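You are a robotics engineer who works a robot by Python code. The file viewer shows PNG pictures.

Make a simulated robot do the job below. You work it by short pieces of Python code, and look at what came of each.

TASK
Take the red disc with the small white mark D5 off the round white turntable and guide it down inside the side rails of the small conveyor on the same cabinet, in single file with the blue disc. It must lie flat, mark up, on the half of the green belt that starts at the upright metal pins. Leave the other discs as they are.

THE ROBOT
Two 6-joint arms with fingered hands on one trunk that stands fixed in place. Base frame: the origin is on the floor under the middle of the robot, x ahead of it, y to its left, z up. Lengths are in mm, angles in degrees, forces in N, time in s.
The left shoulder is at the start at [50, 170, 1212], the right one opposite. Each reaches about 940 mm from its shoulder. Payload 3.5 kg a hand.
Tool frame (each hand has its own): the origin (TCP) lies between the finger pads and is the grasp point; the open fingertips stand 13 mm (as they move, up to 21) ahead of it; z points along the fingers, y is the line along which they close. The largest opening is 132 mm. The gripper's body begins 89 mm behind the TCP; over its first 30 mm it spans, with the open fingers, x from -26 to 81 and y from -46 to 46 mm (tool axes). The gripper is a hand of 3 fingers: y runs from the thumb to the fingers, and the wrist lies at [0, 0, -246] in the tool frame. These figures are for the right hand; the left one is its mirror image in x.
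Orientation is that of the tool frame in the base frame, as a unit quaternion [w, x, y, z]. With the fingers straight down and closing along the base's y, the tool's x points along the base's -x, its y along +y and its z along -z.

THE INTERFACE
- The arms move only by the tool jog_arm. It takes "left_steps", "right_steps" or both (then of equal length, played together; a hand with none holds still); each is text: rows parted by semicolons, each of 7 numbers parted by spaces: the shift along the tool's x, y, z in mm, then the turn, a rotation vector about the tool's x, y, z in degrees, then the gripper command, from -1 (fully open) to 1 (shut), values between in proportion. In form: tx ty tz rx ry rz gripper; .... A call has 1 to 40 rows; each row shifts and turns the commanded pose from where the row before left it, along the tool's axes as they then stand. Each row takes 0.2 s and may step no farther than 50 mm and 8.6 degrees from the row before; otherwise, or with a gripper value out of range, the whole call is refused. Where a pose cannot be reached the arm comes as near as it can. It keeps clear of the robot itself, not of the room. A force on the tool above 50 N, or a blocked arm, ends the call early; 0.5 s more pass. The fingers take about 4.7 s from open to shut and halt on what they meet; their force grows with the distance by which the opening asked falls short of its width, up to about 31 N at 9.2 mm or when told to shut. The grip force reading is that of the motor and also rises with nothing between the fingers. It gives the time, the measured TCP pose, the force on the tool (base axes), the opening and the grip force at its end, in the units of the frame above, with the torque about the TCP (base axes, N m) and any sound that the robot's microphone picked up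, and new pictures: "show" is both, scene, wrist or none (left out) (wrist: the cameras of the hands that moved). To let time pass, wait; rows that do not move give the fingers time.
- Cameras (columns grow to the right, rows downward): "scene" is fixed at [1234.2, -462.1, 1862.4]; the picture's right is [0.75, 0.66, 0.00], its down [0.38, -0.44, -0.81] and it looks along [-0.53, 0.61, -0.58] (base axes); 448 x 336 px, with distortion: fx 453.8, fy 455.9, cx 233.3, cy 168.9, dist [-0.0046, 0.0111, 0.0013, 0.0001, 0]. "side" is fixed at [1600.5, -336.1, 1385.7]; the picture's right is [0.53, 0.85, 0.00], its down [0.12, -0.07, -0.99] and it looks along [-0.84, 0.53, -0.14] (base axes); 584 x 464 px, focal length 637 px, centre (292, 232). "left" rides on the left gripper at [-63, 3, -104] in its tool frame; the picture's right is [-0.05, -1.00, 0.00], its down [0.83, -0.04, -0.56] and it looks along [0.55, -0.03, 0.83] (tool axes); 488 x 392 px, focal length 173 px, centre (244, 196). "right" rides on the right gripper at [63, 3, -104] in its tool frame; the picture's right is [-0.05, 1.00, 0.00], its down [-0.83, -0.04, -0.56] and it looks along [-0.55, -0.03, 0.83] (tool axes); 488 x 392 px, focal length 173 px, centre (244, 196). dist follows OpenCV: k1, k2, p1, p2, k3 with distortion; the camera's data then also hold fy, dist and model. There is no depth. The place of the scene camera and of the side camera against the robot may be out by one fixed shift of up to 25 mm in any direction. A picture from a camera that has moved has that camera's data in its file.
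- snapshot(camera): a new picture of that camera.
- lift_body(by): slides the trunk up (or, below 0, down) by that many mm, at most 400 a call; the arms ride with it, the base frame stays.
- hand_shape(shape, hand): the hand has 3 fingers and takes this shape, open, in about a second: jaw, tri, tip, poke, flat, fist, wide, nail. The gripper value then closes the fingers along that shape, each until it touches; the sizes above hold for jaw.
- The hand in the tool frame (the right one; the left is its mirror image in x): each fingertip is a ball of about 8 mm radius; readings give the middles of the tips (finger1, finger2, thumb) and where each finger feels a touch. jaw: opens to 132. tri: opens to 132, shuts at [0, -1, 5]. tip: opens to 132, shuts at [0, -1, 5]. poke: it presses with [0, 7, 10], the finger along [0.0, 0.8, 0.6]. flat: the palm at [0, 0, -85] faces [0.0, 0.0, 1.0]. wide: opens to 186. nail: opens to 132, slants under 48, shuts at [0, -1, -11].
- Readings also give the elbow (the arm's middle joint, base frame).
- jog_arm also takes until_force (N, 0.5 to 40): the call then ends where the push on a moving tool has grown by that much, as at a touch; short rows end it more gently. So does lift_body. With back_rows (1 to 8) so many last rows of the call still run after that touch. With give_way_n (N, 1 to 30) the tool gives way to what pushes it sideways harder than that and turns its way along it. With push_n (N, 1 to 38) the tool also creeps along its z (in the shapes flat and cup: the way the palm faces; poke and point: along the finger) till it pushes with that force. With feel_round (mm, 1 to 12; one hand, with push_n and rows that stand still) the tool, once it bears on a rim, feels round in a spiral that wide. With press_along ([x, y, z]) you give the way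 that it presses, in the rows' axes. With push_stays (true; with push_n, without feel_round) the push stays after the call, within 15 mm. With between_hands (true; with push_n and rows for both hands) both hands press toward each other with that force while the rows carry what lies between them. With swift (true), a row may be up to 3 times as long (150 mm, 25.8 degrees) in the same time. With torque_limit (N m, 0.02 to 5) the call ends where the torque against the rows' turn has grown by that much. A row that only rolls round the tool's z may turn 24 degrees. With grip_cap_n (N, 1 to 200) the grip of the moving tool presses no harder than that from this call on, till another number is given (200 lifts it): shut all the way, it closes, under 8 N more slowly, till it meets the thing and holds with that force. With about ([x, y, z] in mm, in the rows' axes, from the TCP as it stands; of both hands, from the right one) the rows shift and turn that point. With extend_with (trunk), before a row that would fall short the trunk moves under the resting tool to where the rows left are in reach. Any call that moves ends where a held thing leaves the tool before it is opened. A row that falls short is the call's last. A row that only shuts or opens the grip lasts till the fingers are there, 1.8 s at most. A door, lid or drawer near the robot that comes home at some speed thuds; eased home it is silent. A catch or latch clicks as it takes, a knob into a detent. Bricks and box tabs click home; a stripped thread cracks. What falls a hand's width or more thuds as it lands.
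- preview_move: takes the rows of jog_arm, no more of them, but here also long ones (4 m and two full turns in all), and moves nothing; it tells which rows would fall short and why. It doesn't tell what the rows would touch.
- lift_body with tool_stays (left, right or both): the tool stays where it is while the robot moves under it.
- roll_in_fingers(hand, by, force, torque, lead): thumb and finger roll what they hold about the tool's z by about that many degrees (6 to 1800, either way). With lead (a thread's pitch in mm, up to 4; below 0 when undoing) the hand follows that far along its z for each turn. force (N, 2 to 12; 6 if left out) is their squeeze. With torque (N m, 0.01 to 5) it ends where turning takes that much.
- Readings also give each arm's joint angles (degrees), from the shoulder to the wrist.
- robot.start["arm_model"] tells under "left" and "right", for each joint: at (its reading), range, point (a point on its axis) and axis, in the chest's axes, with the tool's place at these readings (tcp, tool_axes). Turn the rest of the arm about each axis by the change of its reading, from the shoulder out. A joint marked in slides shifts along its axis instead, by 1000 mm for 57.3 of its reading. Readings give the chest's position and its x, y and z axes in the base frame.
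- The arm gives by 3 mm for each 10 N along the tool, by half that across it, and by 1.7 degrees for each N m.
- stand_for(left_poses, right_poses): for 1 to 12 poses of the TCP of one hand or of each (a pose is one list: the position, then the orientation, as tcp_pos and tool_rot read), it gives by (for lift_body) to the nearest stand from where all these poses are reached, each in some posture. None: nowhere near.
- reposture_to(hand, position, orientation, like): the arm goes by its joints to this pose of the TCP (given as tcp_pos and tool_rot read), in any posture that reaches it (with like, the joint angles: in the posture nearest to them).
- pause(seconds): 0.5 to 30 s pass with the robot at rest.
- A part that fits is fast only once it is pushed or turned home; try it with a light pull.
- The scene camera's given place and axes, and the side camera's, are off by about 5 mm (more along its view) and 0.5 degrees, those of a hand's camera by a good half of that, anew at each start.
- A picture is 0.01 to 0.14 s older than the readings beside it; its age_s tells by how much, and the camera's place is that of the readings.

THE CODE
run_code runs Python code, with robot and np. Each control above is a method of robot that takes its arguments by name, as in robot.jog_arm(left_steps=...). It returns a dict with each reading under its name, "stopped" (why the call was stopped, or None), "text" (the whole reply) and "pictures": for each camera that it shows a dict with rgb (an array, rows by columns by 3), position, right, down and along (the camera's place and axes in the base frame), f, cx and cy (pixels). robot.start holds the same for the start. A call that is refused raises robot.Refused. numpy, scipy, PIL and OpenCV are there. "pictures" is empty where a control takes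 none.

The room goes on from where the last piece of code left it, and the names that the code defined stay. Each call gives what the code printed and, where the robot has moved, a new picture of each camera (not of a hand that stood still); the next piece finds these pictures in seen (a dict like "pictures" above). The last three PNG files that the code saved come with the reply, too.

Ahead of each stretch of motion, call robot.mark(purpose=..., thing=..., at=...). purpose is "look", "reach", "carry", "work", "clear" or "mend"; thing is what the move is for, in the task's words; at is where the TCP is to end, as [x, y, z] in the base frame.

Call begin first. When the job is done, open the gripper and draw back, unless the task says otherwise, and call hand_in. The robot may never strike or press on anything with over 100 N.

Request:
begin()

```text
The code runs in /workdir/runs/start0.
t: 0.0
left_tcp_pos: [683.3, 170.8, 1118.2]
left_tool_rot: [0.0, 0.001, 1.0, 0.0]
left_force: [0.1, 0.6, 0.9]
left_wrist_torque: [-0.01, -0.04, -0.02]
left_grip_width: 132.1
left_gripper_force: 0.0
left_shape: jaw
left_fingertips: [[-11.9, 74.5, 4.9], [11.6, 74.1, 5.0], [0.0, -74.9, 3.4]]
left_joint angles: [0.0, 103.7, 0.0, 13.2, 0.0, -103.6, 90.0]
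left_elbow: [587.7, 171.2, 1340.7]
right_tcp_pos: [638.5, 26.4, 1255.5]
right_tool_rot: [0.0, 0.001, 1.0, 0.001]
right_force: [-0.3, -1.0, 0.0]
right_wrist_torque: [-0.03, -0.01, -0.02]
right_grip_width: 132.1
right_gripper_force: 0.0
right_shape: jaw
right_fingertips: [[12.4, 74.4, 5.0], [-12.4, 73.7, 5.0], [-0.6, -74.5, 4.3]]
right_joint angles: [-18.5, 115.2, 0.0, 15.2, 0.0, -115.2, -71.5]
right_elbow: [552.7, -0.0, 1461.3]
trunk travel left (down, up): [-697.0, 13.0]
chest position: [0.1, -0.0, 1210.8]
chest axes: [[1.0, -0.0002, -0.0004], [0.0002, 1.0, -0.0002], [0.0004, 0.0002, 1.0]]
at 0 s; pictures: scene, right, left, side
```

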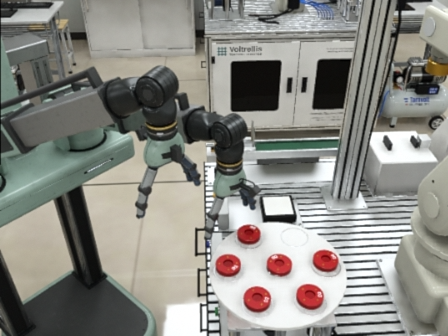

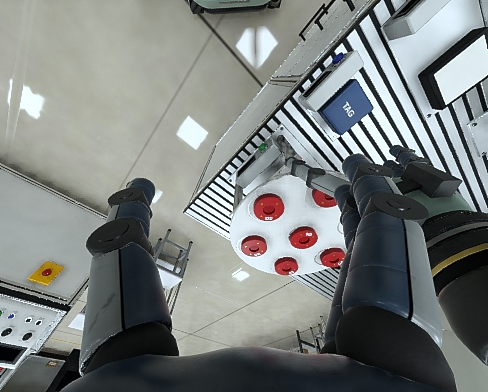

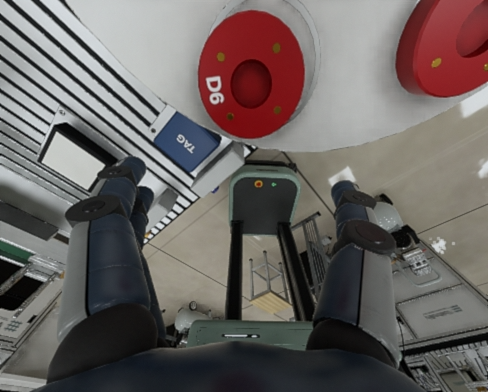

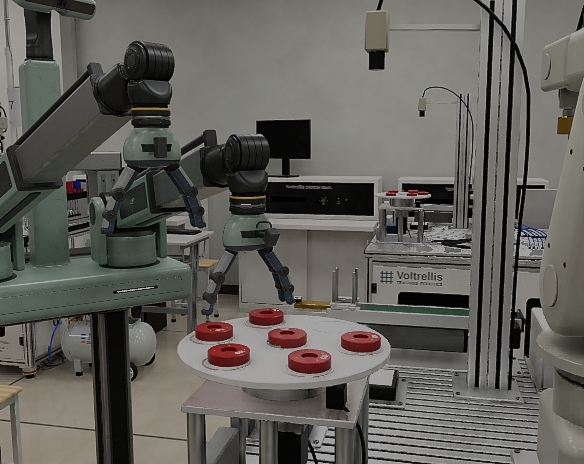

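```python
from PIL import Image
import cv2
print(robot.start.keys())
P=robot.start['pictures']
for k,v in P.items():
    print(k,{a:(b if a!='rgb' else b.shape) for a,b in v.items()})
def crop(rgb,box,s,name):
    im=Image.fromarray(rgb).crop(box); im=im.resize((int(im.width*s),int(im.height*s)),Image.BICUBIC); im.save(name)
crop(P['scene']['rgb'],(195,110,375,336),5,'a.png')
crop(P['side']['rgb'],(170,240,480,420),4,'b.png')
crop(P['right']['rgb'],(220,160,360,290),7,'c.png')
print(robot.start['arm_model'])
```

```text
dict_keys(['stopped', 'text', 't', 'left_tcp_pos', 'left_tool_rot', 'left_force', 'left_wrist_torque', 'left_grip_width', 'left_gripper_force', 'left_shape', 'left_fingertips', 'left_joint angles', 'left_elbow', 'right_tcp_pos', 'right_tool_rot', 'right_force', 'right_wrist_torque', 'right_grip_width', 'right_gripper_force', 'right_shape', 'right_fingertips', 'right_joint angles', 'right_elbow', 'trunk travel left (down, up)', 'chest position', 'chest axes', 'pictures', 'arm_model'])
scene {'position': array([1234.2, -462.1, 1862.4]), 'right': array([0.7525, 0.6586, 0.    ]), 'down': array([ 0.3848, -0.4397, -0.8115]), 'along': array([-0.5345,  0.6107, -0.5843]), 'f': 453.8, 'cx': 233.3, 'cy': 168.9, 'fy': 455.9, 'dist': array([-0.0046,  0.0111,  0.0013,  0.0001,  0.    ]), 'model': 'radial', 'age_s': 0.051, 'rgb': (336, 448, 3)}
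right {'position': array([ 574.2,   28. , 1361. ]), 'right': array([ 0.0519,  0.9986, -0.0013]), 'down': array([ 0.8307, -0.0425,  0.5551]), 'along': array([ 0.5544, -0.0298, -0.8317]), 'f': 172.6, 'cx': 244.0, 'cy': 196.0, 'age_s': 0.03, 'rgb': (392, 488, 3)}
left {'position': array([ 745.6,  173.9, 1221.4]), 'right': array([ 5.340e-02, -9.986e-01,  3.000e-04]), 'down': array([-0.8308, -0.0443,  0.5548]), 'along': array([-0.5539, -0.0298, -0.832 ]), 'f': 172.6, 'cx': 244.0, 'cy': 196.0, 'age_s': 0.019, 'rgb': (392, 488, 3)}
side {'position': array([1600.5, -336.1, 1385.7]), 'right': array([0.5315, 0.8471, 0.    ]), 'down': array([ 0.1181, -0.0741, -0.9902]), 'along': array([-0.8388,  0.5263, -0.1394]), 'f': 637.4, 'cx': 292.0, 'cy': 232.0, 'age_s': 0.042, 'rgb': (464, 584, 3)}
{'left': {'at': [-0.01, 103.69, 0.01, 13.21, -0.03, -103.61, 90.01], 'range': [[-107.0, 107.0], [38.0, 138.0], [0.0, 0.0], [0.0, 16.0], [-164.0, 164.0], [-115.0, 115.0], [-172.0, 172.0]], 'point': [[49.6, 169.7, -129.2], [49.6, 169.7, 0.8], [341.0, 169.7, 71.9], [584.5, 169.6, 131.3], [584.5, 169.6, 131.3], [681.6, 169.6, 155.0], [681.7, 169.6, 90.0]], 'axis': [[-0.0004, -0.0002, 1.0], [-0.0002, -1.0, -0.0002], [0.0, 0.0, 0.0], [0.9715, -0.0002, 0.237], [-0.9715, 0.0002, -0.237], [0.0, -1.0, -0.0007], [-0.0018, -0.0007, 1.0]], 'slides': [False, False, False, True, False, False, False], 'tcp': [682.0, 169.8, -91.4], 'tool_axes': [[-1.0, -0.0001, -0.0018], [-0.0001, 1.0, 0.0007], [0.0018, 0.0007, -1.0]]}, 'right': {'at': [-18.45, 115.22, 0.0, 15.2, -0.01, -115.17, -71.53], 'range': [[-107.0, 107.0], [38.0, 138.0], [0.0, 0.0], [0.0, 16.0], [-164.0, 164.0], [-115.0, 115.0], [-172.0, 172.0]], 'point': [[49.6, -170.3, -129.3], [49.6, -170.3, 0.7], [307.0, -84.4, 128.6], [551.8, -2.7, 250.3], [551.8, -2.7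, 250.3], [637.6, 25.9, 293.0], [637.7, 25.9, 228.0]], 'axis': [[0.0004, 0.0002, -1.0], [0.3165, -0.9486, -0.0001], [0.0, 0.0, 0.0], [0.858, 0.2862, 0.4265], [0.858, 0.2862, 0.4265], [0.3165, -0.9486, 0.0], [0.0013, 0.0004, -1.0]], 'slides': [False, False, False, True, False, False, False], 'tcp': [637.9, 26.0, 46.6], 'tool_axes': [[-1.0, 0.0003, -0.0013], [0.0003, 1.0, 0.0004], [0.0013, 0.0004, -1.0]]}}
at 0 s; pictures: a.png, b.png, c.png
```

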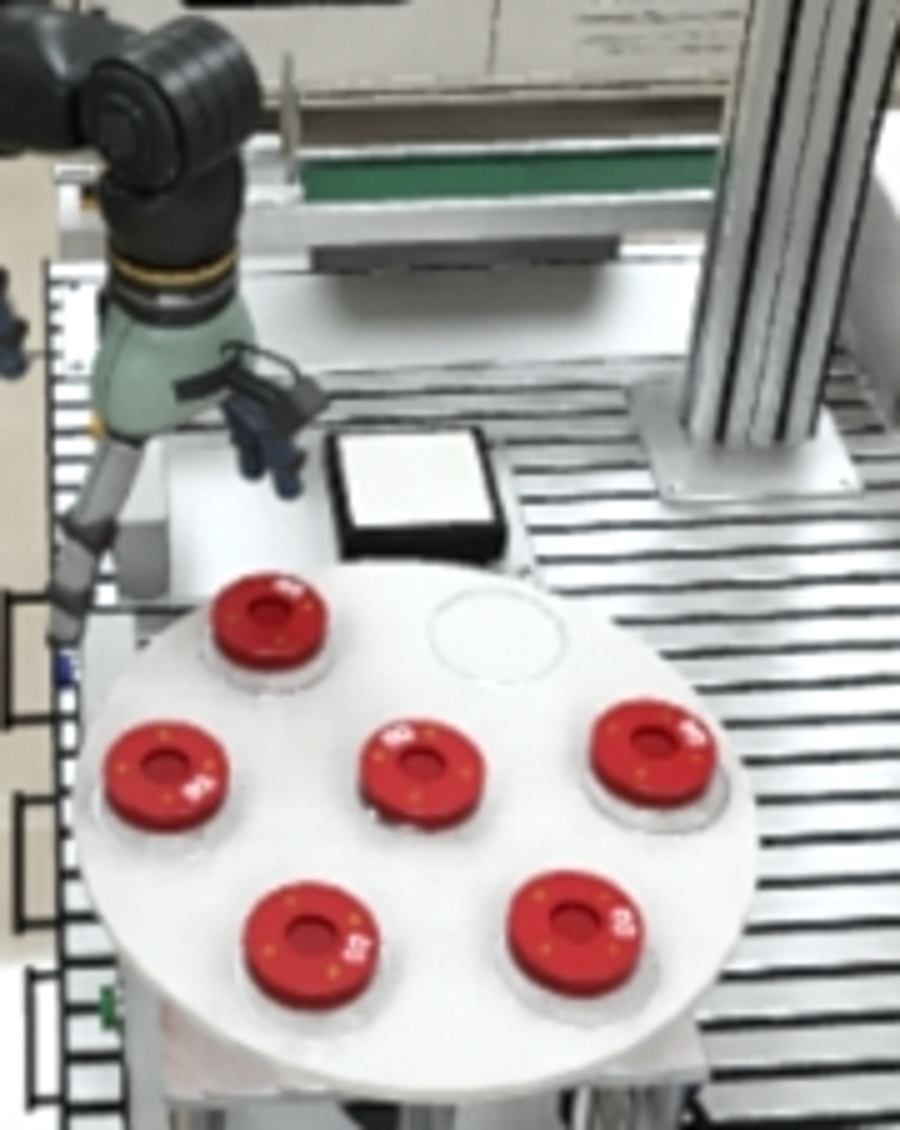

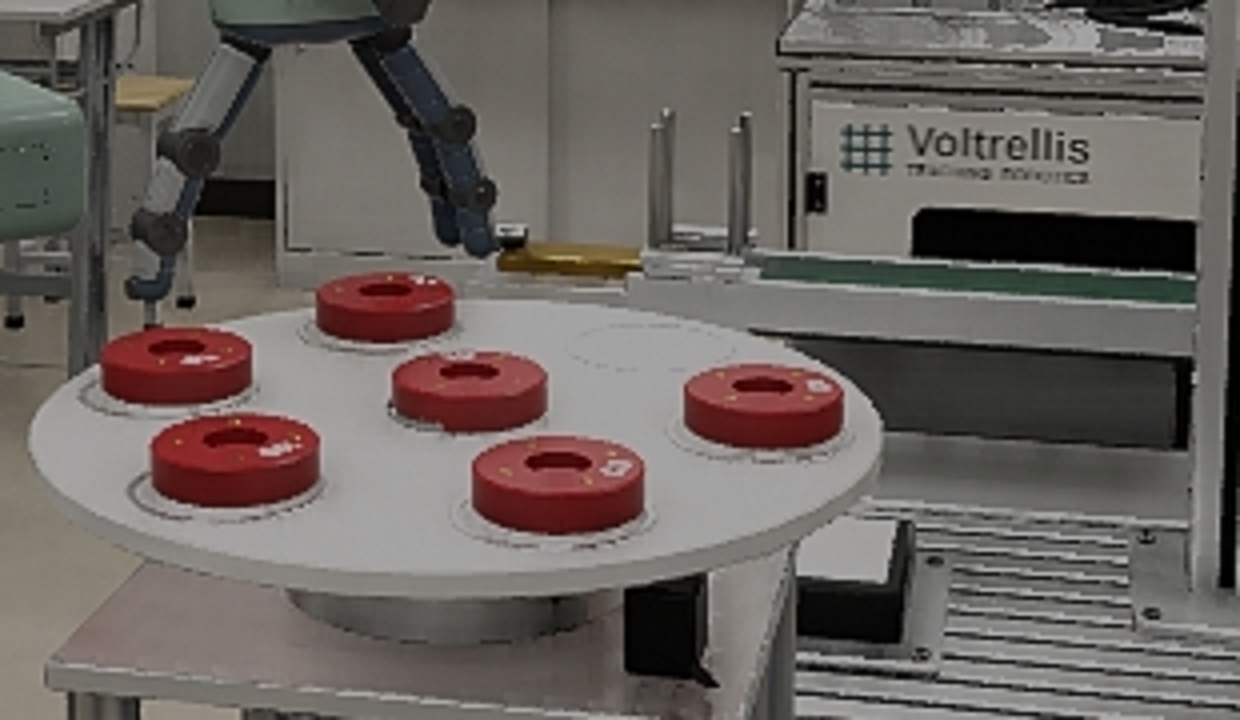

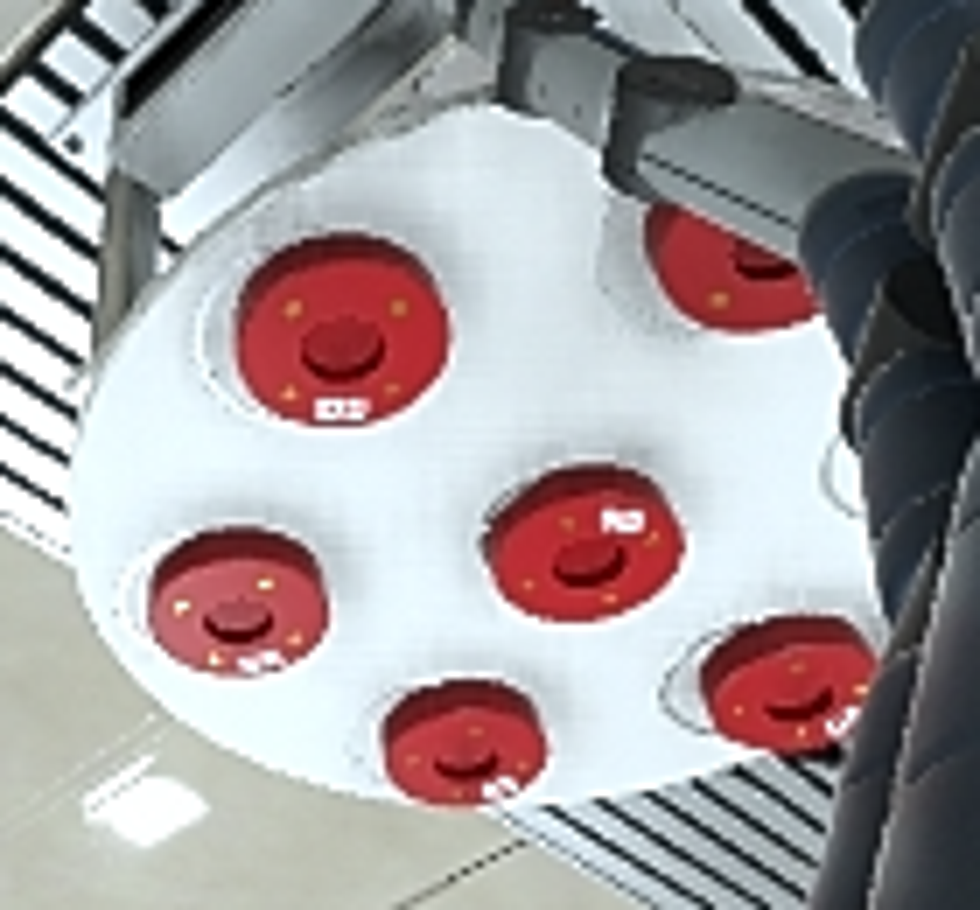

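```python
def ray(c,u,v):
    fy=c.get('fy',c['f'])
    x=(u-c['cx'])/c['f']; y=(v-c['cy'])/fy
    if 'dist' in c:
        K=np.array([[c['f'],0,c['cx']],[0,fy,c['cy']],[0,0,1]])
        x,y=cv2.undistortPoints(np.array([[[u,v]]],float),K,np.array(c['dist'],float))[0,0]
    d=c['along']+x*c['right']+y*c['down']
    return np.array(c['position'],float),d/np.linalg.norm(d)
def proj(c,p):
    p=np.asarray(p,float); q=p-c['position']
    x=q@c['right']; y=q@c['down']; z=q@c['along']
    x=x/z;y=y/z
    if 'dist' in c:
        k1,k2,p1,p2,k3=c['dist']; r2=x*x+y*y; k=1+k1*r2+k2*r2*r2+k3*r2**3
        x,y=x*k+2*p1*x*y+p2*(r2+2*x*x), y*k+p1*(r2+2*y*y)+2*p2*x*y
    return np.stack([c['cx']+c['f']*x,c['cy']+c.get('fy',c['f'])*y],-1)
def tri(*rs):
    A=np.zeros((3,3));b=np.zeros(3)
    for o,d in rs:
        M=np.eye(3)-np.outer(d,d);A+=M;b+=M@o
    p=np.linalg.solve(A,b)
    return p,[round(float(np.linalg.norm(np.cross(p-o,d))),1) for o,d in rs]
def onz(c,u,v,z):
    o,d=ray(c,u,v);return o+d*(z-o[2])/d[2]
sc=lambda x,y:(195+x/5-.5,110+y/5-.5)
sd=lambda x,y:(170+x/4-.5,240+y/4-.5)
rt=lambda x,y:(220+x/7-.5,160+y/7-.5)
D={'A':((270,611),(386,289),None),'B':((166,767),(177,346),(343,345)),'C':((422,763),(470,371),(588,556)),'D':((653,742),(764,385),(797,697)),'E':((311,936),(236,437),(238,615)),'F':((574,921),(558,461),(466,755))}
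np.set_printoptions(precision=1,suppress=True)
for k,(a,b,c) in D.items():
    rs=[ray(P['scene'],*sc(*a)),ray(P['side'],*sd(*b))]
    print(k,*tri(*rs))
    if c: print('  ',*tri(*rs,ray(P['right'],*rt(*c))))
print('A left', *tri(ray(P['scene'],*sc(270,611)),ray(P['side'],*sd(386,289)),ray(P['left'],251,83)))
av={}
for cam in ['scene','side','right','left']:
    ims=[]
    for i in range(8):
        r=robot.snapshot(camera=cam); ims.append(r['pictures'][cam]['rgb'].astype(float))
    av[cam]=dict(r['pictures'][cam]); av[cam]['rgb']=np.mean(ims,0).round().astype(np.uint8)
print(r['text'])
crop(av['scene']['rgb'],(0,0,448,336),3,'a.png')
crop(av['side']['rgb'],(0,0,584,464),2.5,'b.png')
crop(av['left']['rgb'],(0,0,488,392),3,'c.png')
```

```text
A [ 747.3  149.6 1119.7] [1.0, 1.0]
B [ 775.    45.6 1119.5] [1.4, 1.4]
   [ 767.4   54.6 1114.1] [6.1, 4.6, 7.4]
C [ 857.6  120.6 1119.4] [1.0, 1.0]
   [ 850.   129.9 1114. ] [5.8, 3.8, 5.8]
D [ 927.2  197.2 1119.9] [1.1, 1.1]
   [ 919.8  207.3 1114.3] [5.8, 3.4, 4.8]
E [ 879.1   17.4 1119.2] [1.7, 1.7]
   [ 872.3   26.  1113.2] [6.0, 4.6, 6.7]
F [ 955.    92.9 1119.5] [1.3, 1.3]
   [ 947.8  102.7 1113.1] [6.1, 4.3, 5.7]
A left [ 740.9  161.1 1113.1] [5.6, 7.1, 9.9]
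taken
at 0 s; pictures: a.png, b.png, c.png
```

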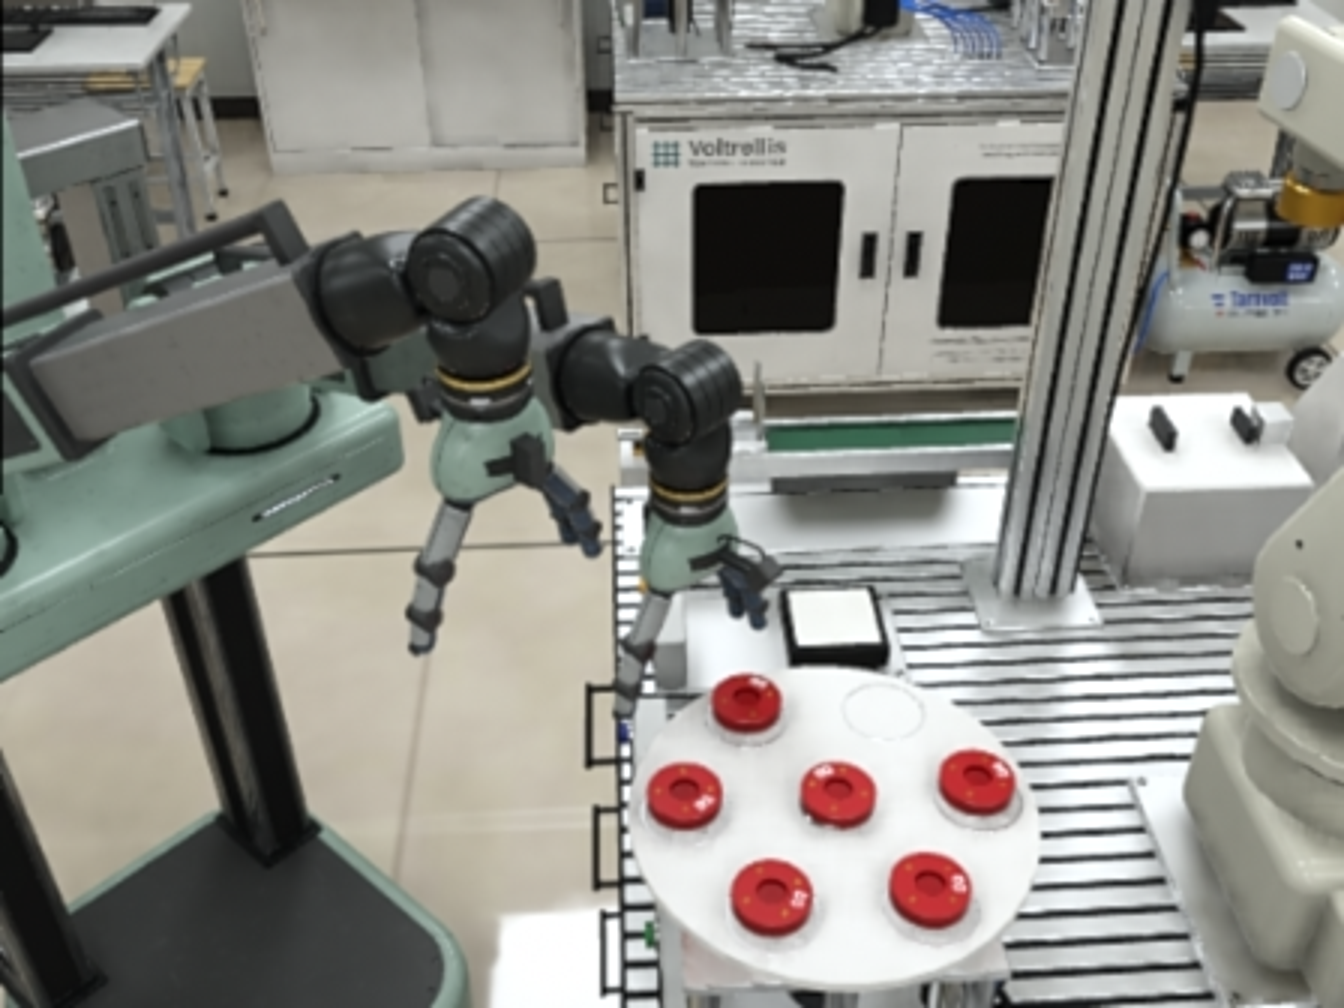

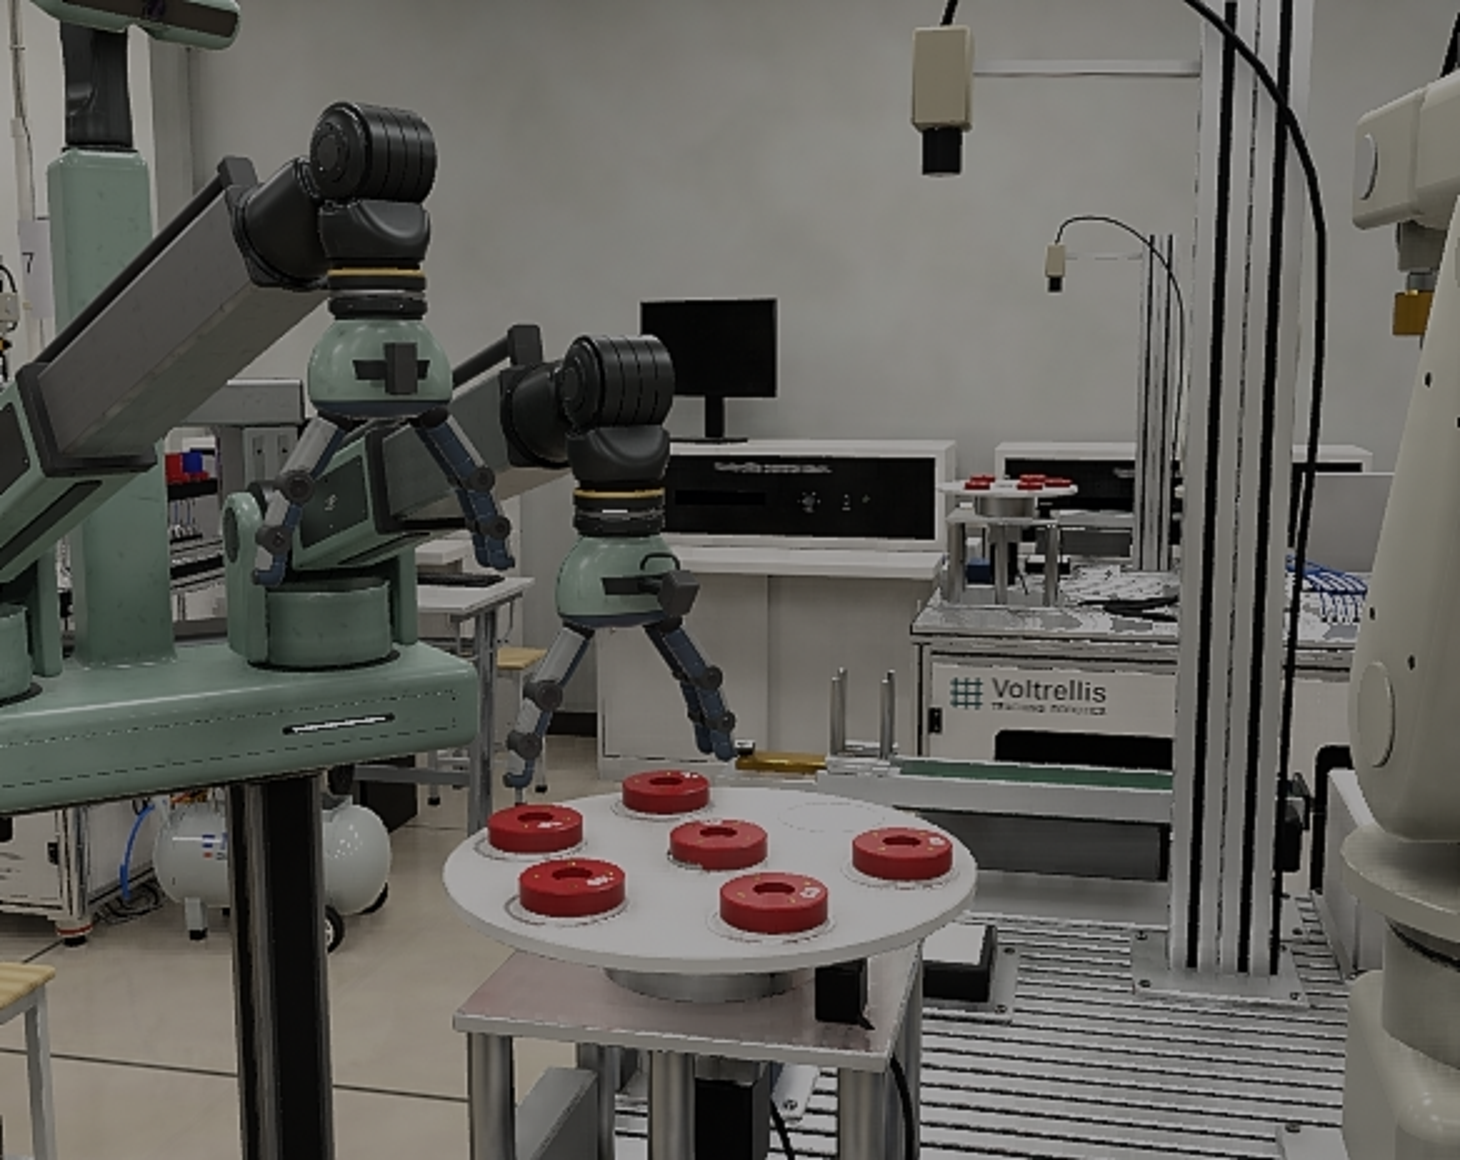

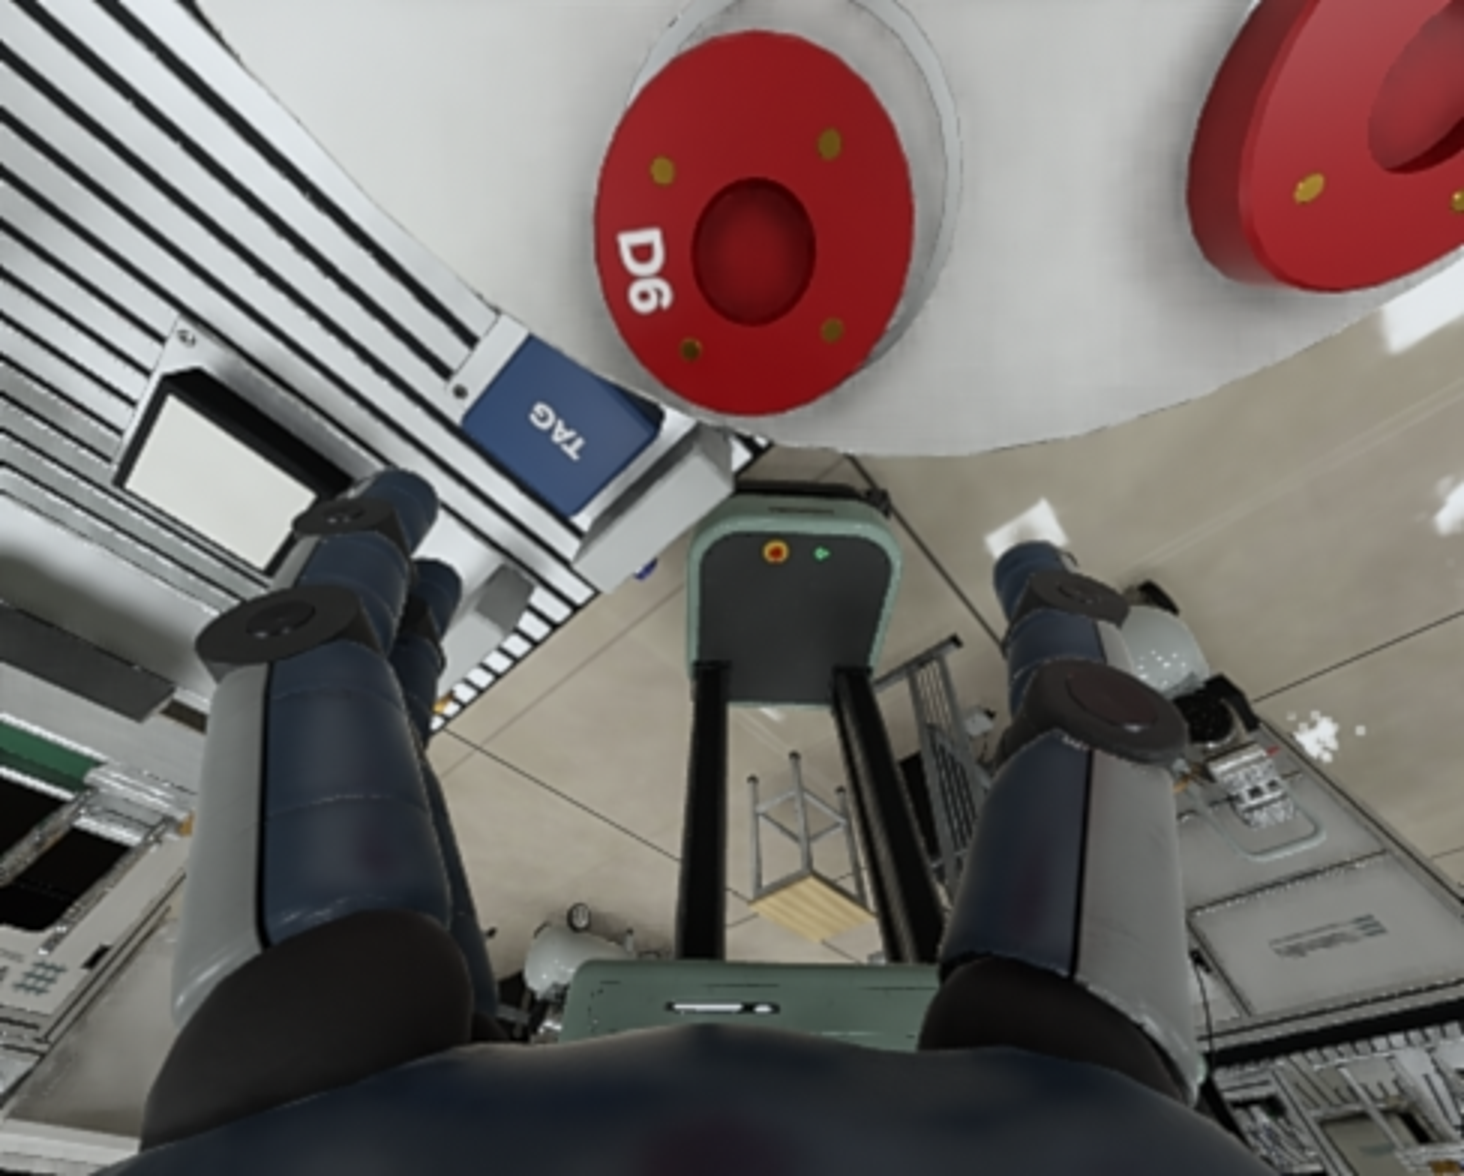

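```python
from scipy.optimize import least_squares
from scipy.spatial.transform import Rotation as Rot
def rect(c,ctr,half,res,ang=0):
    n=int(2*half/res); g=(np.arange(n)-n/2+.5)*res
    U,V=np.meshgrid(g,g)
    a=np.radians(ang); ex=np.array([np.cos(a),np.sin(a),0]); ey=np.array([np.sin(a),-np.cos(a),0])
    pts=np.asarray(ctr)+U[...,None]*ex+V[...,None]*ey
    uv=proj(c,pts).astype(np.float32)
    return cv2.remap(c['rgb'],uv[...,0],uv[...,1],cv2.INTER_LANCZOS4)
pts={k:tri(ray(P['scene'],*sc(*a)),ray(P['side'],*sd(*b)))[0] for k,(a,b,c) in D.items()}
def res(s):
    r=[]
    for k,(a,b,c) in D.items():
        if c: r+=list(proj(P['right'],pts[k]+s)-rt(*c))
    r+=list((proj(P['left'],pts['A']+s)-(754/3-.5,251/3-.5))*.5)
    return r
s=least_squares(res,[0,0,0]); print(s.x,s.fun)
rows=[]
for cam in ['scene','right','side']:
    row=[]
    for k,(a,b,c) in D.items():
        if cam=='scene': ctr=onz(av[cam],*sc(*a),1119.5)
        elif cam=='side': ctr=onz(av[cam],*sd(*b),1119.5)
        else:
            if c is None:
                ctr=onz(av['left'],251,83,1119.5+s.x[2]); row.append(rect(av['left'],ctr,32,.25)); continue
            ctr=onz(av[cam],*rt(*c),1119.5+s.x[2])
        row.append(rect(av[cam],ctr,32,.25))
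    rows.append(np.hstack(row))
Image.fromarray(np.vstack(rows)).save('a.png')
for k in pts: print(k,pts[k]+s.x)
```

```text
[-2.3 18.4 -9.5] [ 0.8  0.3  0.6 -0.3  0.1 -0.4  1.4 -0.3  0.7 -0.2  1.9 -0.1]
A [ 745.   168.1 1110.2]
B [ 772.7   64.  1110. ]
C [ 855.3  139.1 1109.8]
D [ 924.9  215.7 1110.3]
E [ 876.8   35.8 1109.6]
F [ 952.7  111.4 1110. ]
at 0 s; pictures: a.png
```

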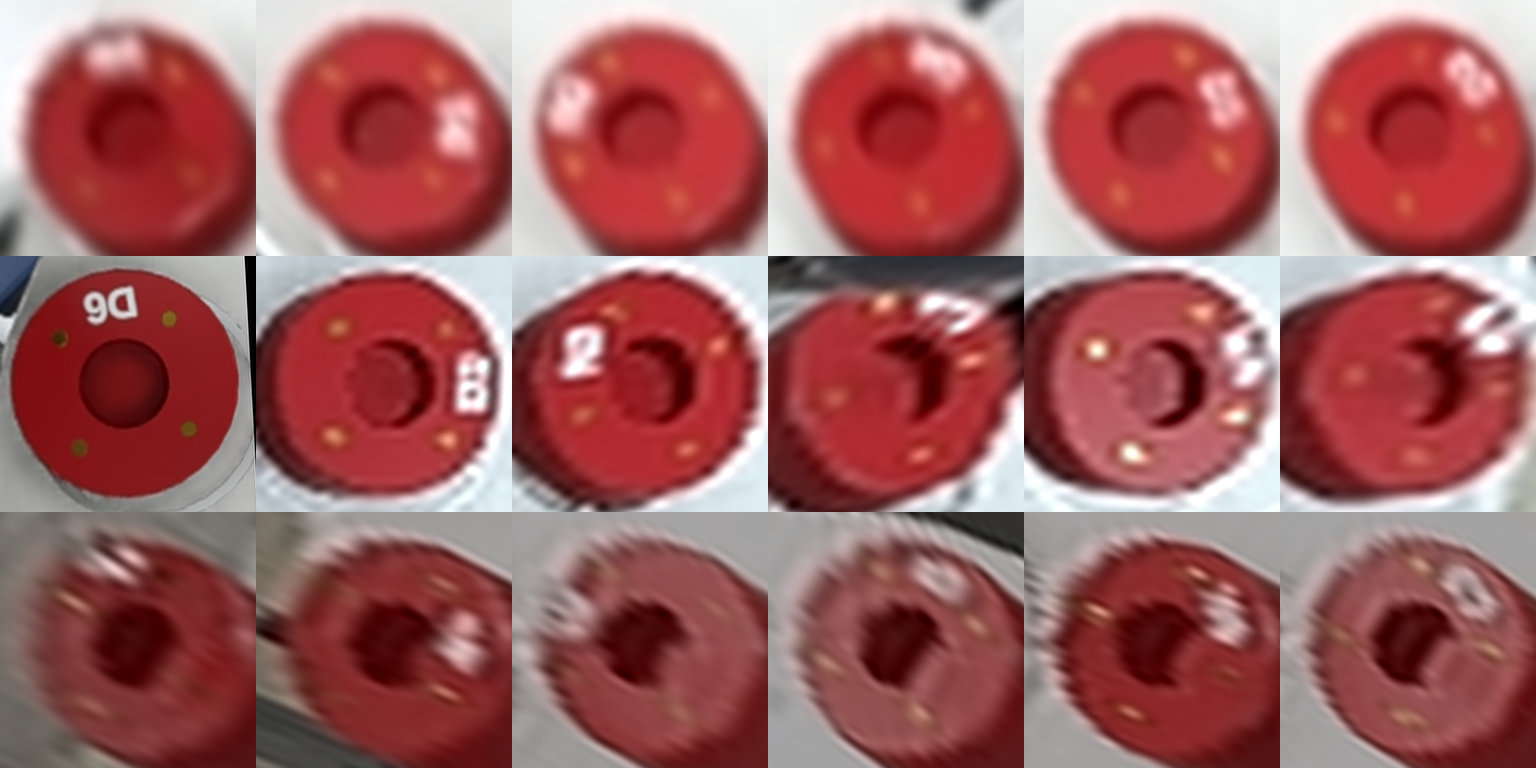

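```python
SH=s.x.copy()
def fix(c):
    c=dict(c); c['position']=c['position']+SH; return c
S=fix(av['scene']); Sd=fix(av['side'])
crop(av['scene']['rgb'],(200,110,400,190),7,'a.png')
g=(255*(av['side']['rgb']/255.)**.6).astype(np.uint8)
crop(g,(280,250,560,390),5.5,'b.png')
crop(av['right']['rgb'],(0,0,488,392),3,'c.png')
```

```text
at 0 s; pictures: a.png, b.png, c.png
```

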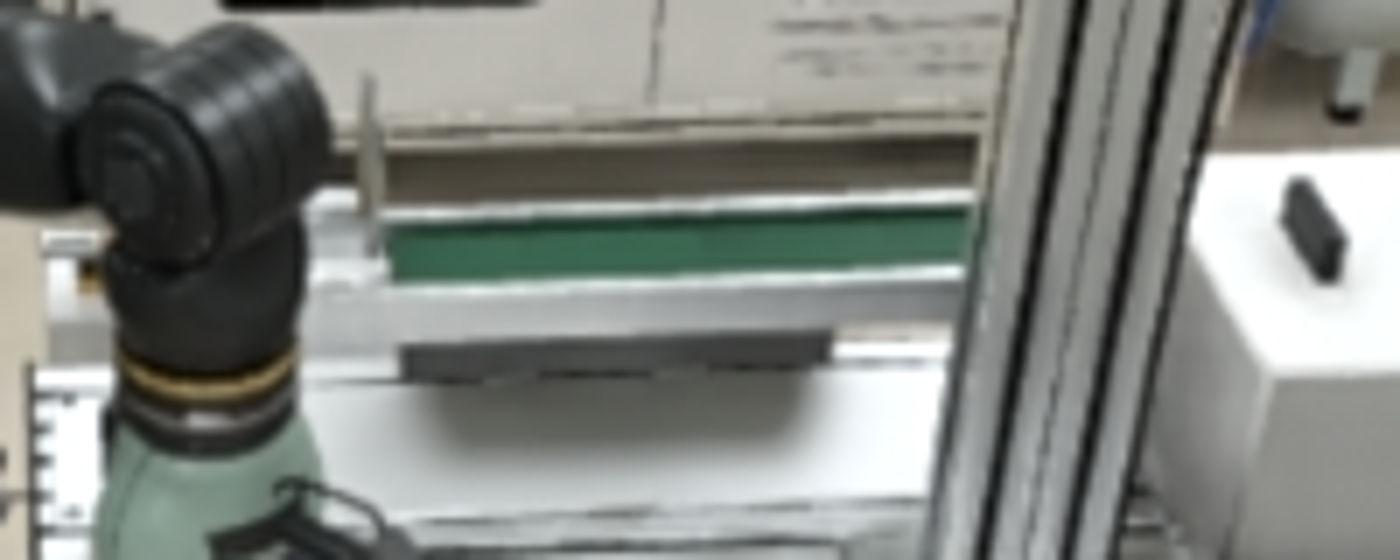

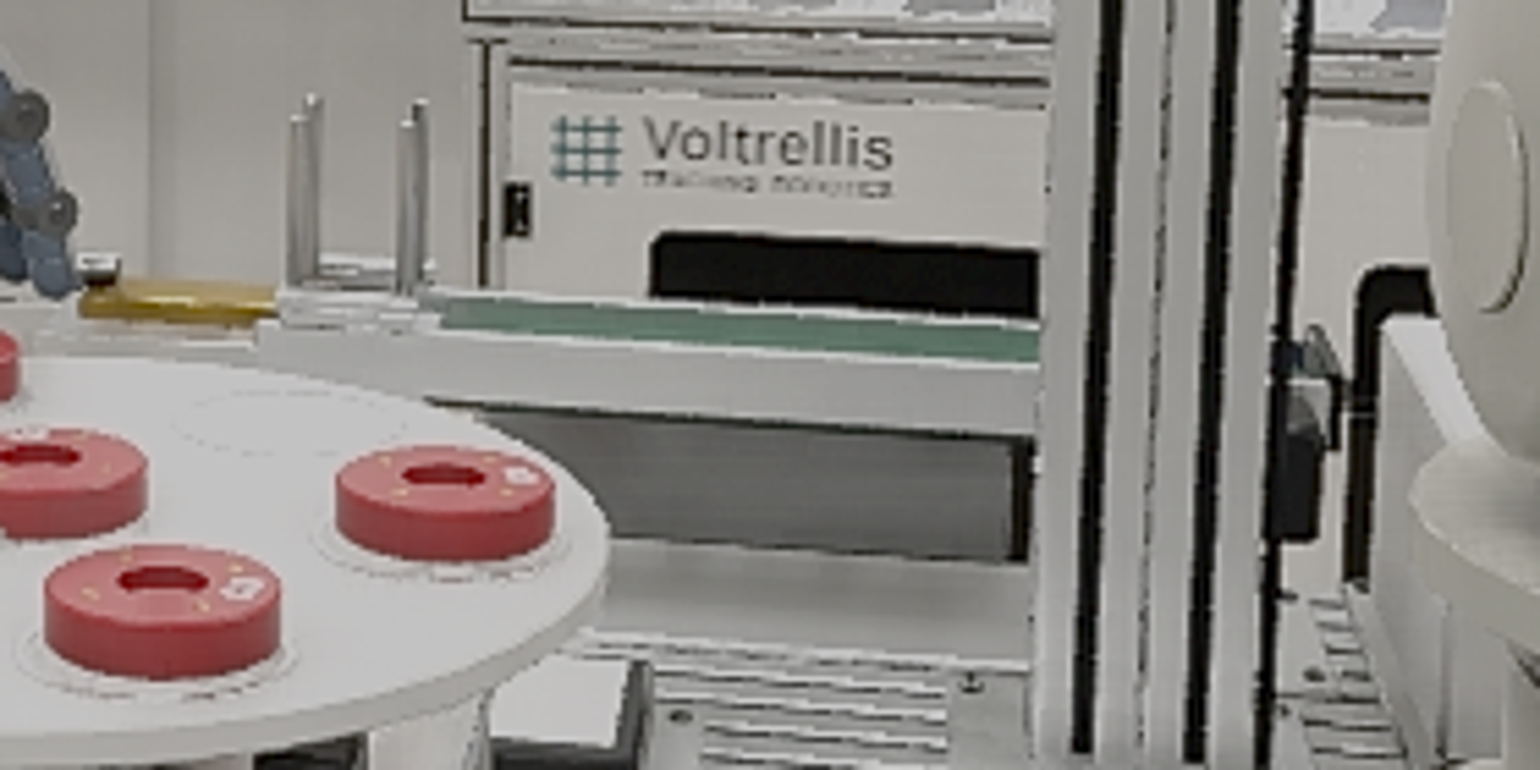

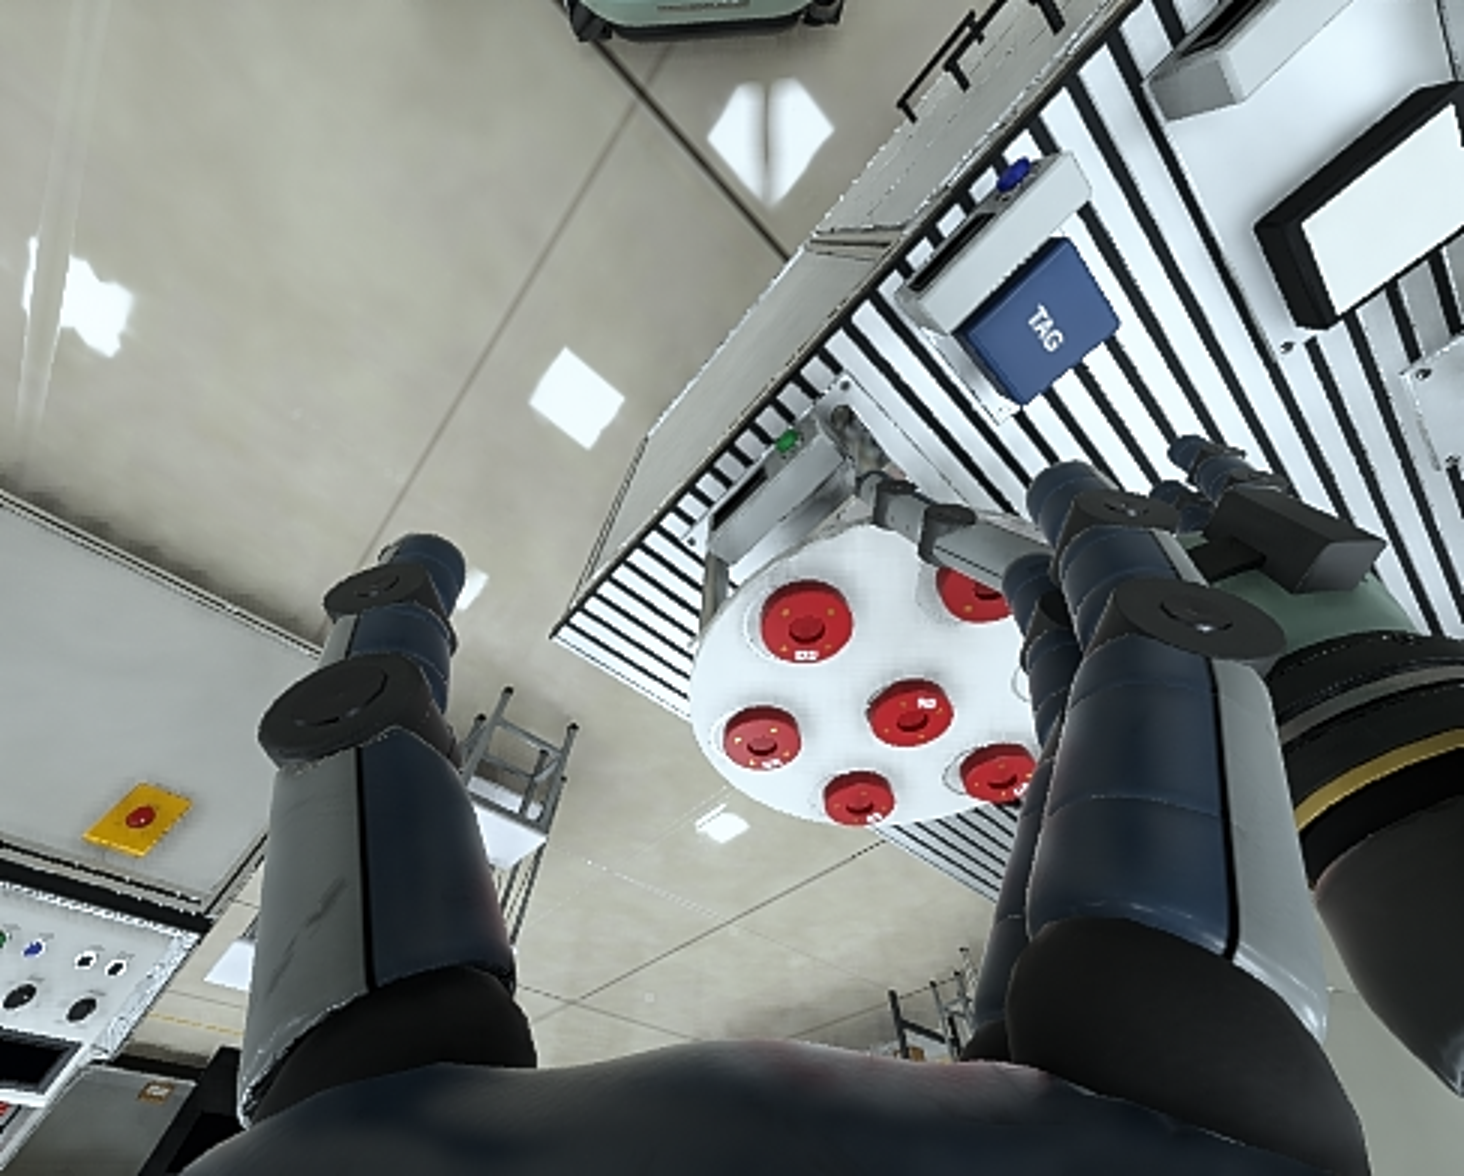

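```python
s7=lambda x,y:(200+x/7-.5,110+y/7-.5)
d5=lambda x,y:(280+x/5.5-.5,250+y/5.5-.5)
print('far pin top',*tri(ray(S,*s7(367,74)),ray(Sd,*d5(421,99))))
print('near pin top',*tri(ray(S,*s7(375,120)),ray(Sd,*d5(407,122))))
print('belt near corner',*tri(ray(S,*s7(392,285)),ray(Sd,*d5(441,330))))
print('dark box bottom right',*tri(ray(S,*s7(832,364)),ray(Sd,*d5(1010,560))))
for z in (965,975,985,995):
    print(z,'scene near',onz(S,*s7(392,285),z),onz(S,*s7(962,264),z),'far',onz(S,*s7(392,225),z),onz(S,*s7(965,204),z))
    print(z,'side near',onz(Sd,*d5(441,330),z),onz(Sd,*d5(1038,364),z),'far',onz(Sd,*d5(445,294),z),onz(Sd,*d5(1038,328),z))
s3=lambda x,y:(x/3-.5,y/3-.5)
d25=lambda x,y:(x/2.5-.5,y/2.5-.5)
print('post plate corner',*tri(ray(S,*s3(982,630)),ray(Sd,*d25(1134,992))))
print('post plate corner2',*tri(ray(S,*s3(1102,623)),ray(Sd,*d25(1307,1003))))
```

```text
far pin top [ 374.1  635.8 1070. ] [1.0, 1.0]
near pin top [ 403.3  605.9 1068. ] [0.6, 0.6]
belt near corner [412.5 615.8 973.7] [3.7, 3.7]
dark box bottom right [541.7 839.6 866.5] [2.0, 2.0]
965 scene near [404.6 621.3 965. ] [612. 829. 965.] far [369.  665.4 965. ] [583.3 880.5 965. ]
965 side near [382.8 643.4 965. ] [566.  828.2 965. ] far [332.3 685.4 965. ] [523.6 874.3 965. ]
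975 scene near [413.9 609.3 975. ] [619.  814.6 975. ] far [378.7 652.9 975. ] [590.6 865.6 975. ]
975 side near [412.3 620.  975. ] [591.1 800.3 975. ] far [363. 661. 975.] [549.7 845.3 975. ]
985 scene near [423.2 597.3 985. ] [626.  800.3 985. ] far [388.5 640.4 985. ] [597.9 850.7 985. ]
985 side near [441.9 596.6 985. ] [616.2 772.4 985. ] far [393.8 636.6 985. ] [575.8 816.3 985. ]
995 scene near [432.5 585.3 995. ] [633. 786. 995.] far [398.2 627.9 995. ] [605.2 835.8 995. ]
995 side near [471.4 573.2 995. ] [641.3 744.6 995. ] far [424.6 612.2 995. ] [602.  787.3 995. ]
post plate corner [707.  634.4 853.9] [1.4, 1.4]
post plate corner2 [803.9 729.3 857.7] [1.4, 1.4]
at 0 s; pictures: none, as the robot has not moved
```

```python
import glob,os
from PIL import ImageFont, ImageDraw
try:
    f=ImageFont.load_default(size=100); print(type(f))
except Exception as e: print(e)
# upright crops of each mark
angs={'A':100,'B':0,'C':160,'D':58,'E':22,'F':38}
rows=[]
for cam in ['scene','right']:
    row=[]
    for k,(a,b,c) in D.items():
        cc=av[cam]
        if cam=='scene': ctr=onz(cc,*sc(*a),1119.5)
        elif c is None: cc=av['left']; ctr=onz(cc,251,83,1110)
        else: ctr=onz(cc,*rt(*c),1110)
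        an=np.radians(angs[k]); m=ctr+20*np.array([np.cos(an),np.sin(an),0])
        row.append(rect(cc,m,12.8,.1,angs[k]+90)[...,1])
    rows.append(np.hstack(row))
Image.fromarray(np.vstack(rows)).save('a.png')
im=Image.fromarray(av['right']['rgb'][210:226,260:278,1]).resize((720,640),Image.NEAREST); im.save('b.png')
print(av['right']['rgb'][215:222,263:275,1])
```

```text
<class 'PIL.ImageFont.FreeTypeFont'>
[[ 52  54  56  59  61  62  60  56  51  48  46  50]
 [ 54  48  55  62  55  61  47  61  58  55  44  47]
 [ 54  58 206 253 227 253 183 253 199 140  46  46]
 [ 54  55 203 211 112 246 128 194 175 147  47  44]
 [ 52  56 206 254 246 190 193 254 244  64  46  62]
 [128  64  66  72  71  63  64  72  75 120 177 248]
 [245 253 237 236 237 236 237 237 252 249 246 239]]
at 0 s; pictures: a.png, b.png
```

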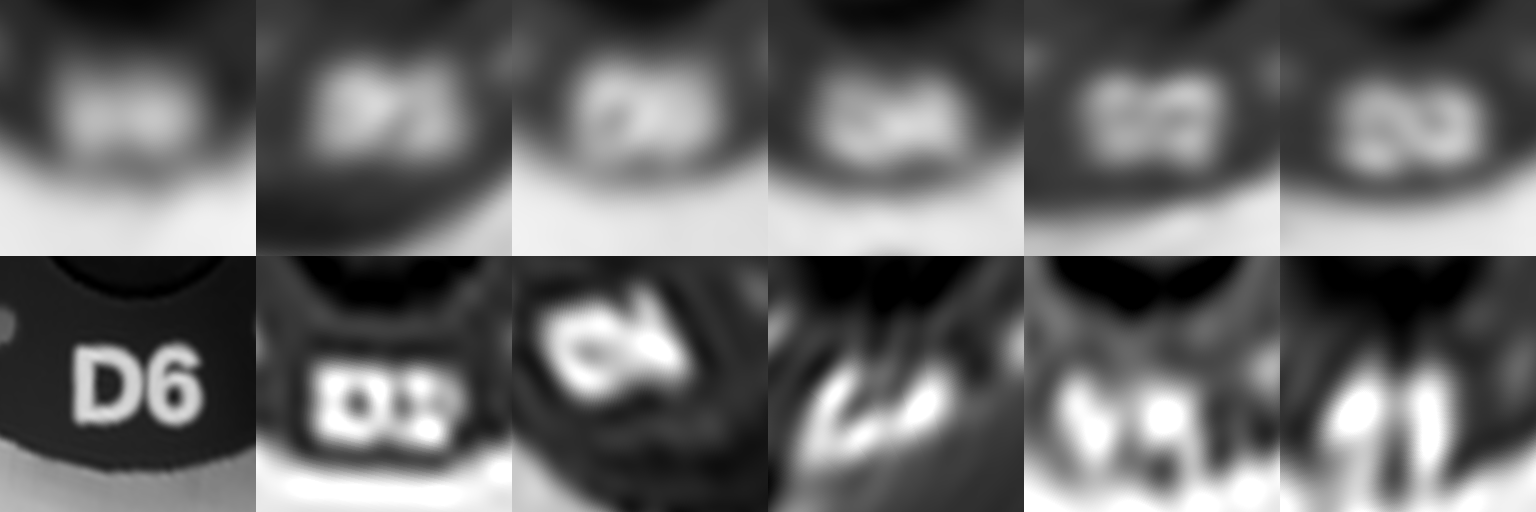

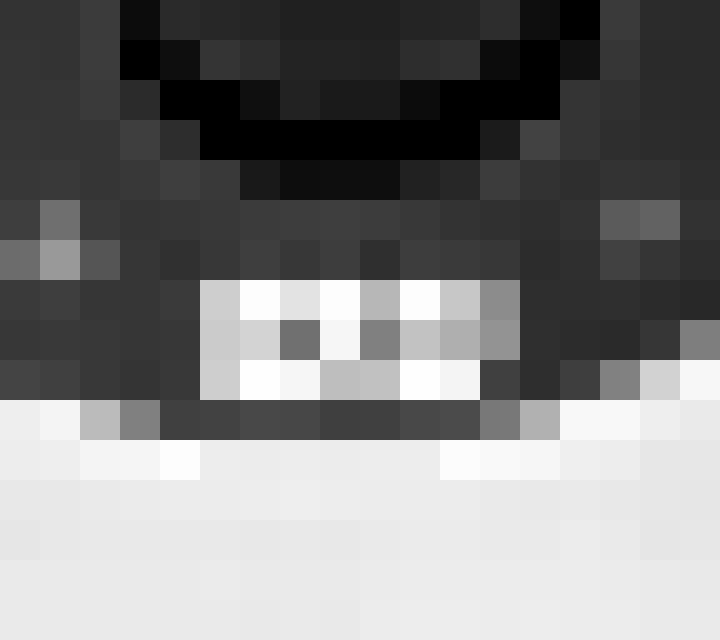

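```python
print('pad corner near right',*tri(ray(S,*s3(883,643)),ray(Sd,*d25(978,964))))
zp=tri(ray(S,*s3(883,643)),ray(Sd,*d25(978,964)))[0][2]
print('pad centre',onz(S,*s3(834,617),zp))
o,d=ray(Sd,*d25(941,175))
for t in range(1100,1450,50): print(t,o+d*t)
print('post base',onz(S,*s3(1003,598),862),onz(S,*s3(1076,594),862))
print('belt end',onz(Sd,*d5(1310,335),978),onz(Sd,*d5(1335,380),978))
# disc height from side view (disc E and F front rim)
for k,(u,v0,v1) in {'E':(236,472,506),'F':(558,498,534),'B':(177,374,403)}.items():
    c=pts[k]+SH; dirn=(Sd['position']-c)[:2]; dirn/=np.linalg.norm(dirn); fr=c[:2]+28*dirn
    zs=[]
    for v in (v0,v1):
        o,d=ray(Sd,*sd(u,v)); t=np.linalg.norm(fr-o[:2])/np.linalg.norm(d[:2]); zs.append((o+d*t)[2])
    print(k,zs)
def q2R(q): return Rot.from_quat([q[1],q[2],q[3],q[0]])
def R2q(R): q=R.as_quat(); return [q[3],q[0],q[1],q[2]]
R0=Rot.from_matrix(np.diag([-1,1,-1]))
def ori(yaw,tilt): return Rot.from_euler('z',yaw,degrees=True)*Rot.from_euler('y',-tilt,degrees=True)*R0
print(ori(-8,12).as_matrix().round(2)*100)
def wr(p,R,sh=(49.7,169.7,1211.6)):
    w=np.array(p)+R.apply([0,0,-246]); return w,np.linalg.norm(w-sh)
print(wr([773,64,1107],ori(-8.3,12.5)),wr([760,66,1165],ori(-8.3,12.5)),wr([463,695,985],ori(-45,12.5)))
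```

```text
pad corner near right [656.4 508.9 888. ] [0.7, 0.7]
pad centre [591.5 507.9 888. ]
1100 [ 753.4  376.7 1495.7]
1150 [ 715.1  408.3 1501.1]
1200 [ 676.7  439.8 1506.5]
1250 [ 638.3  471.4 1512. ]
1300 [ 599.9  502.9 1517.4]
1350 [ 561.5  534.5 1522.8]
1400 [ 523.1  566.1 1528.3]
post base [699.5 687.4 862. ] [758.7 748.9 862. ]
belt end [628.6 927.9 978. ] [681.3 877.5 978. ]
E [np.float64(1108.302473947252), np.float64(1097.1915174893488)]
F [np.float64(1108.574623860241), np.float64(1097.142906019736)]
B [np.float64(1108.531800127141), np.float64(1097.9106504341505)]
[[-97.  14.  21.]
 [ 14.  99.  -3.]
 [-21.   0. -98.]]
(array([ 720.3,   71.7, 1347.2]), np.float64(691.1643449802642)) (array([ 707.3,   73.7, 1405.2]), np.float64(692.2016519348788)) (array([ 425.4,  732.6, 1225.2]), np.float64(676.9117180998445))
at 0 s; pictures: none, as the robot has not moved
```

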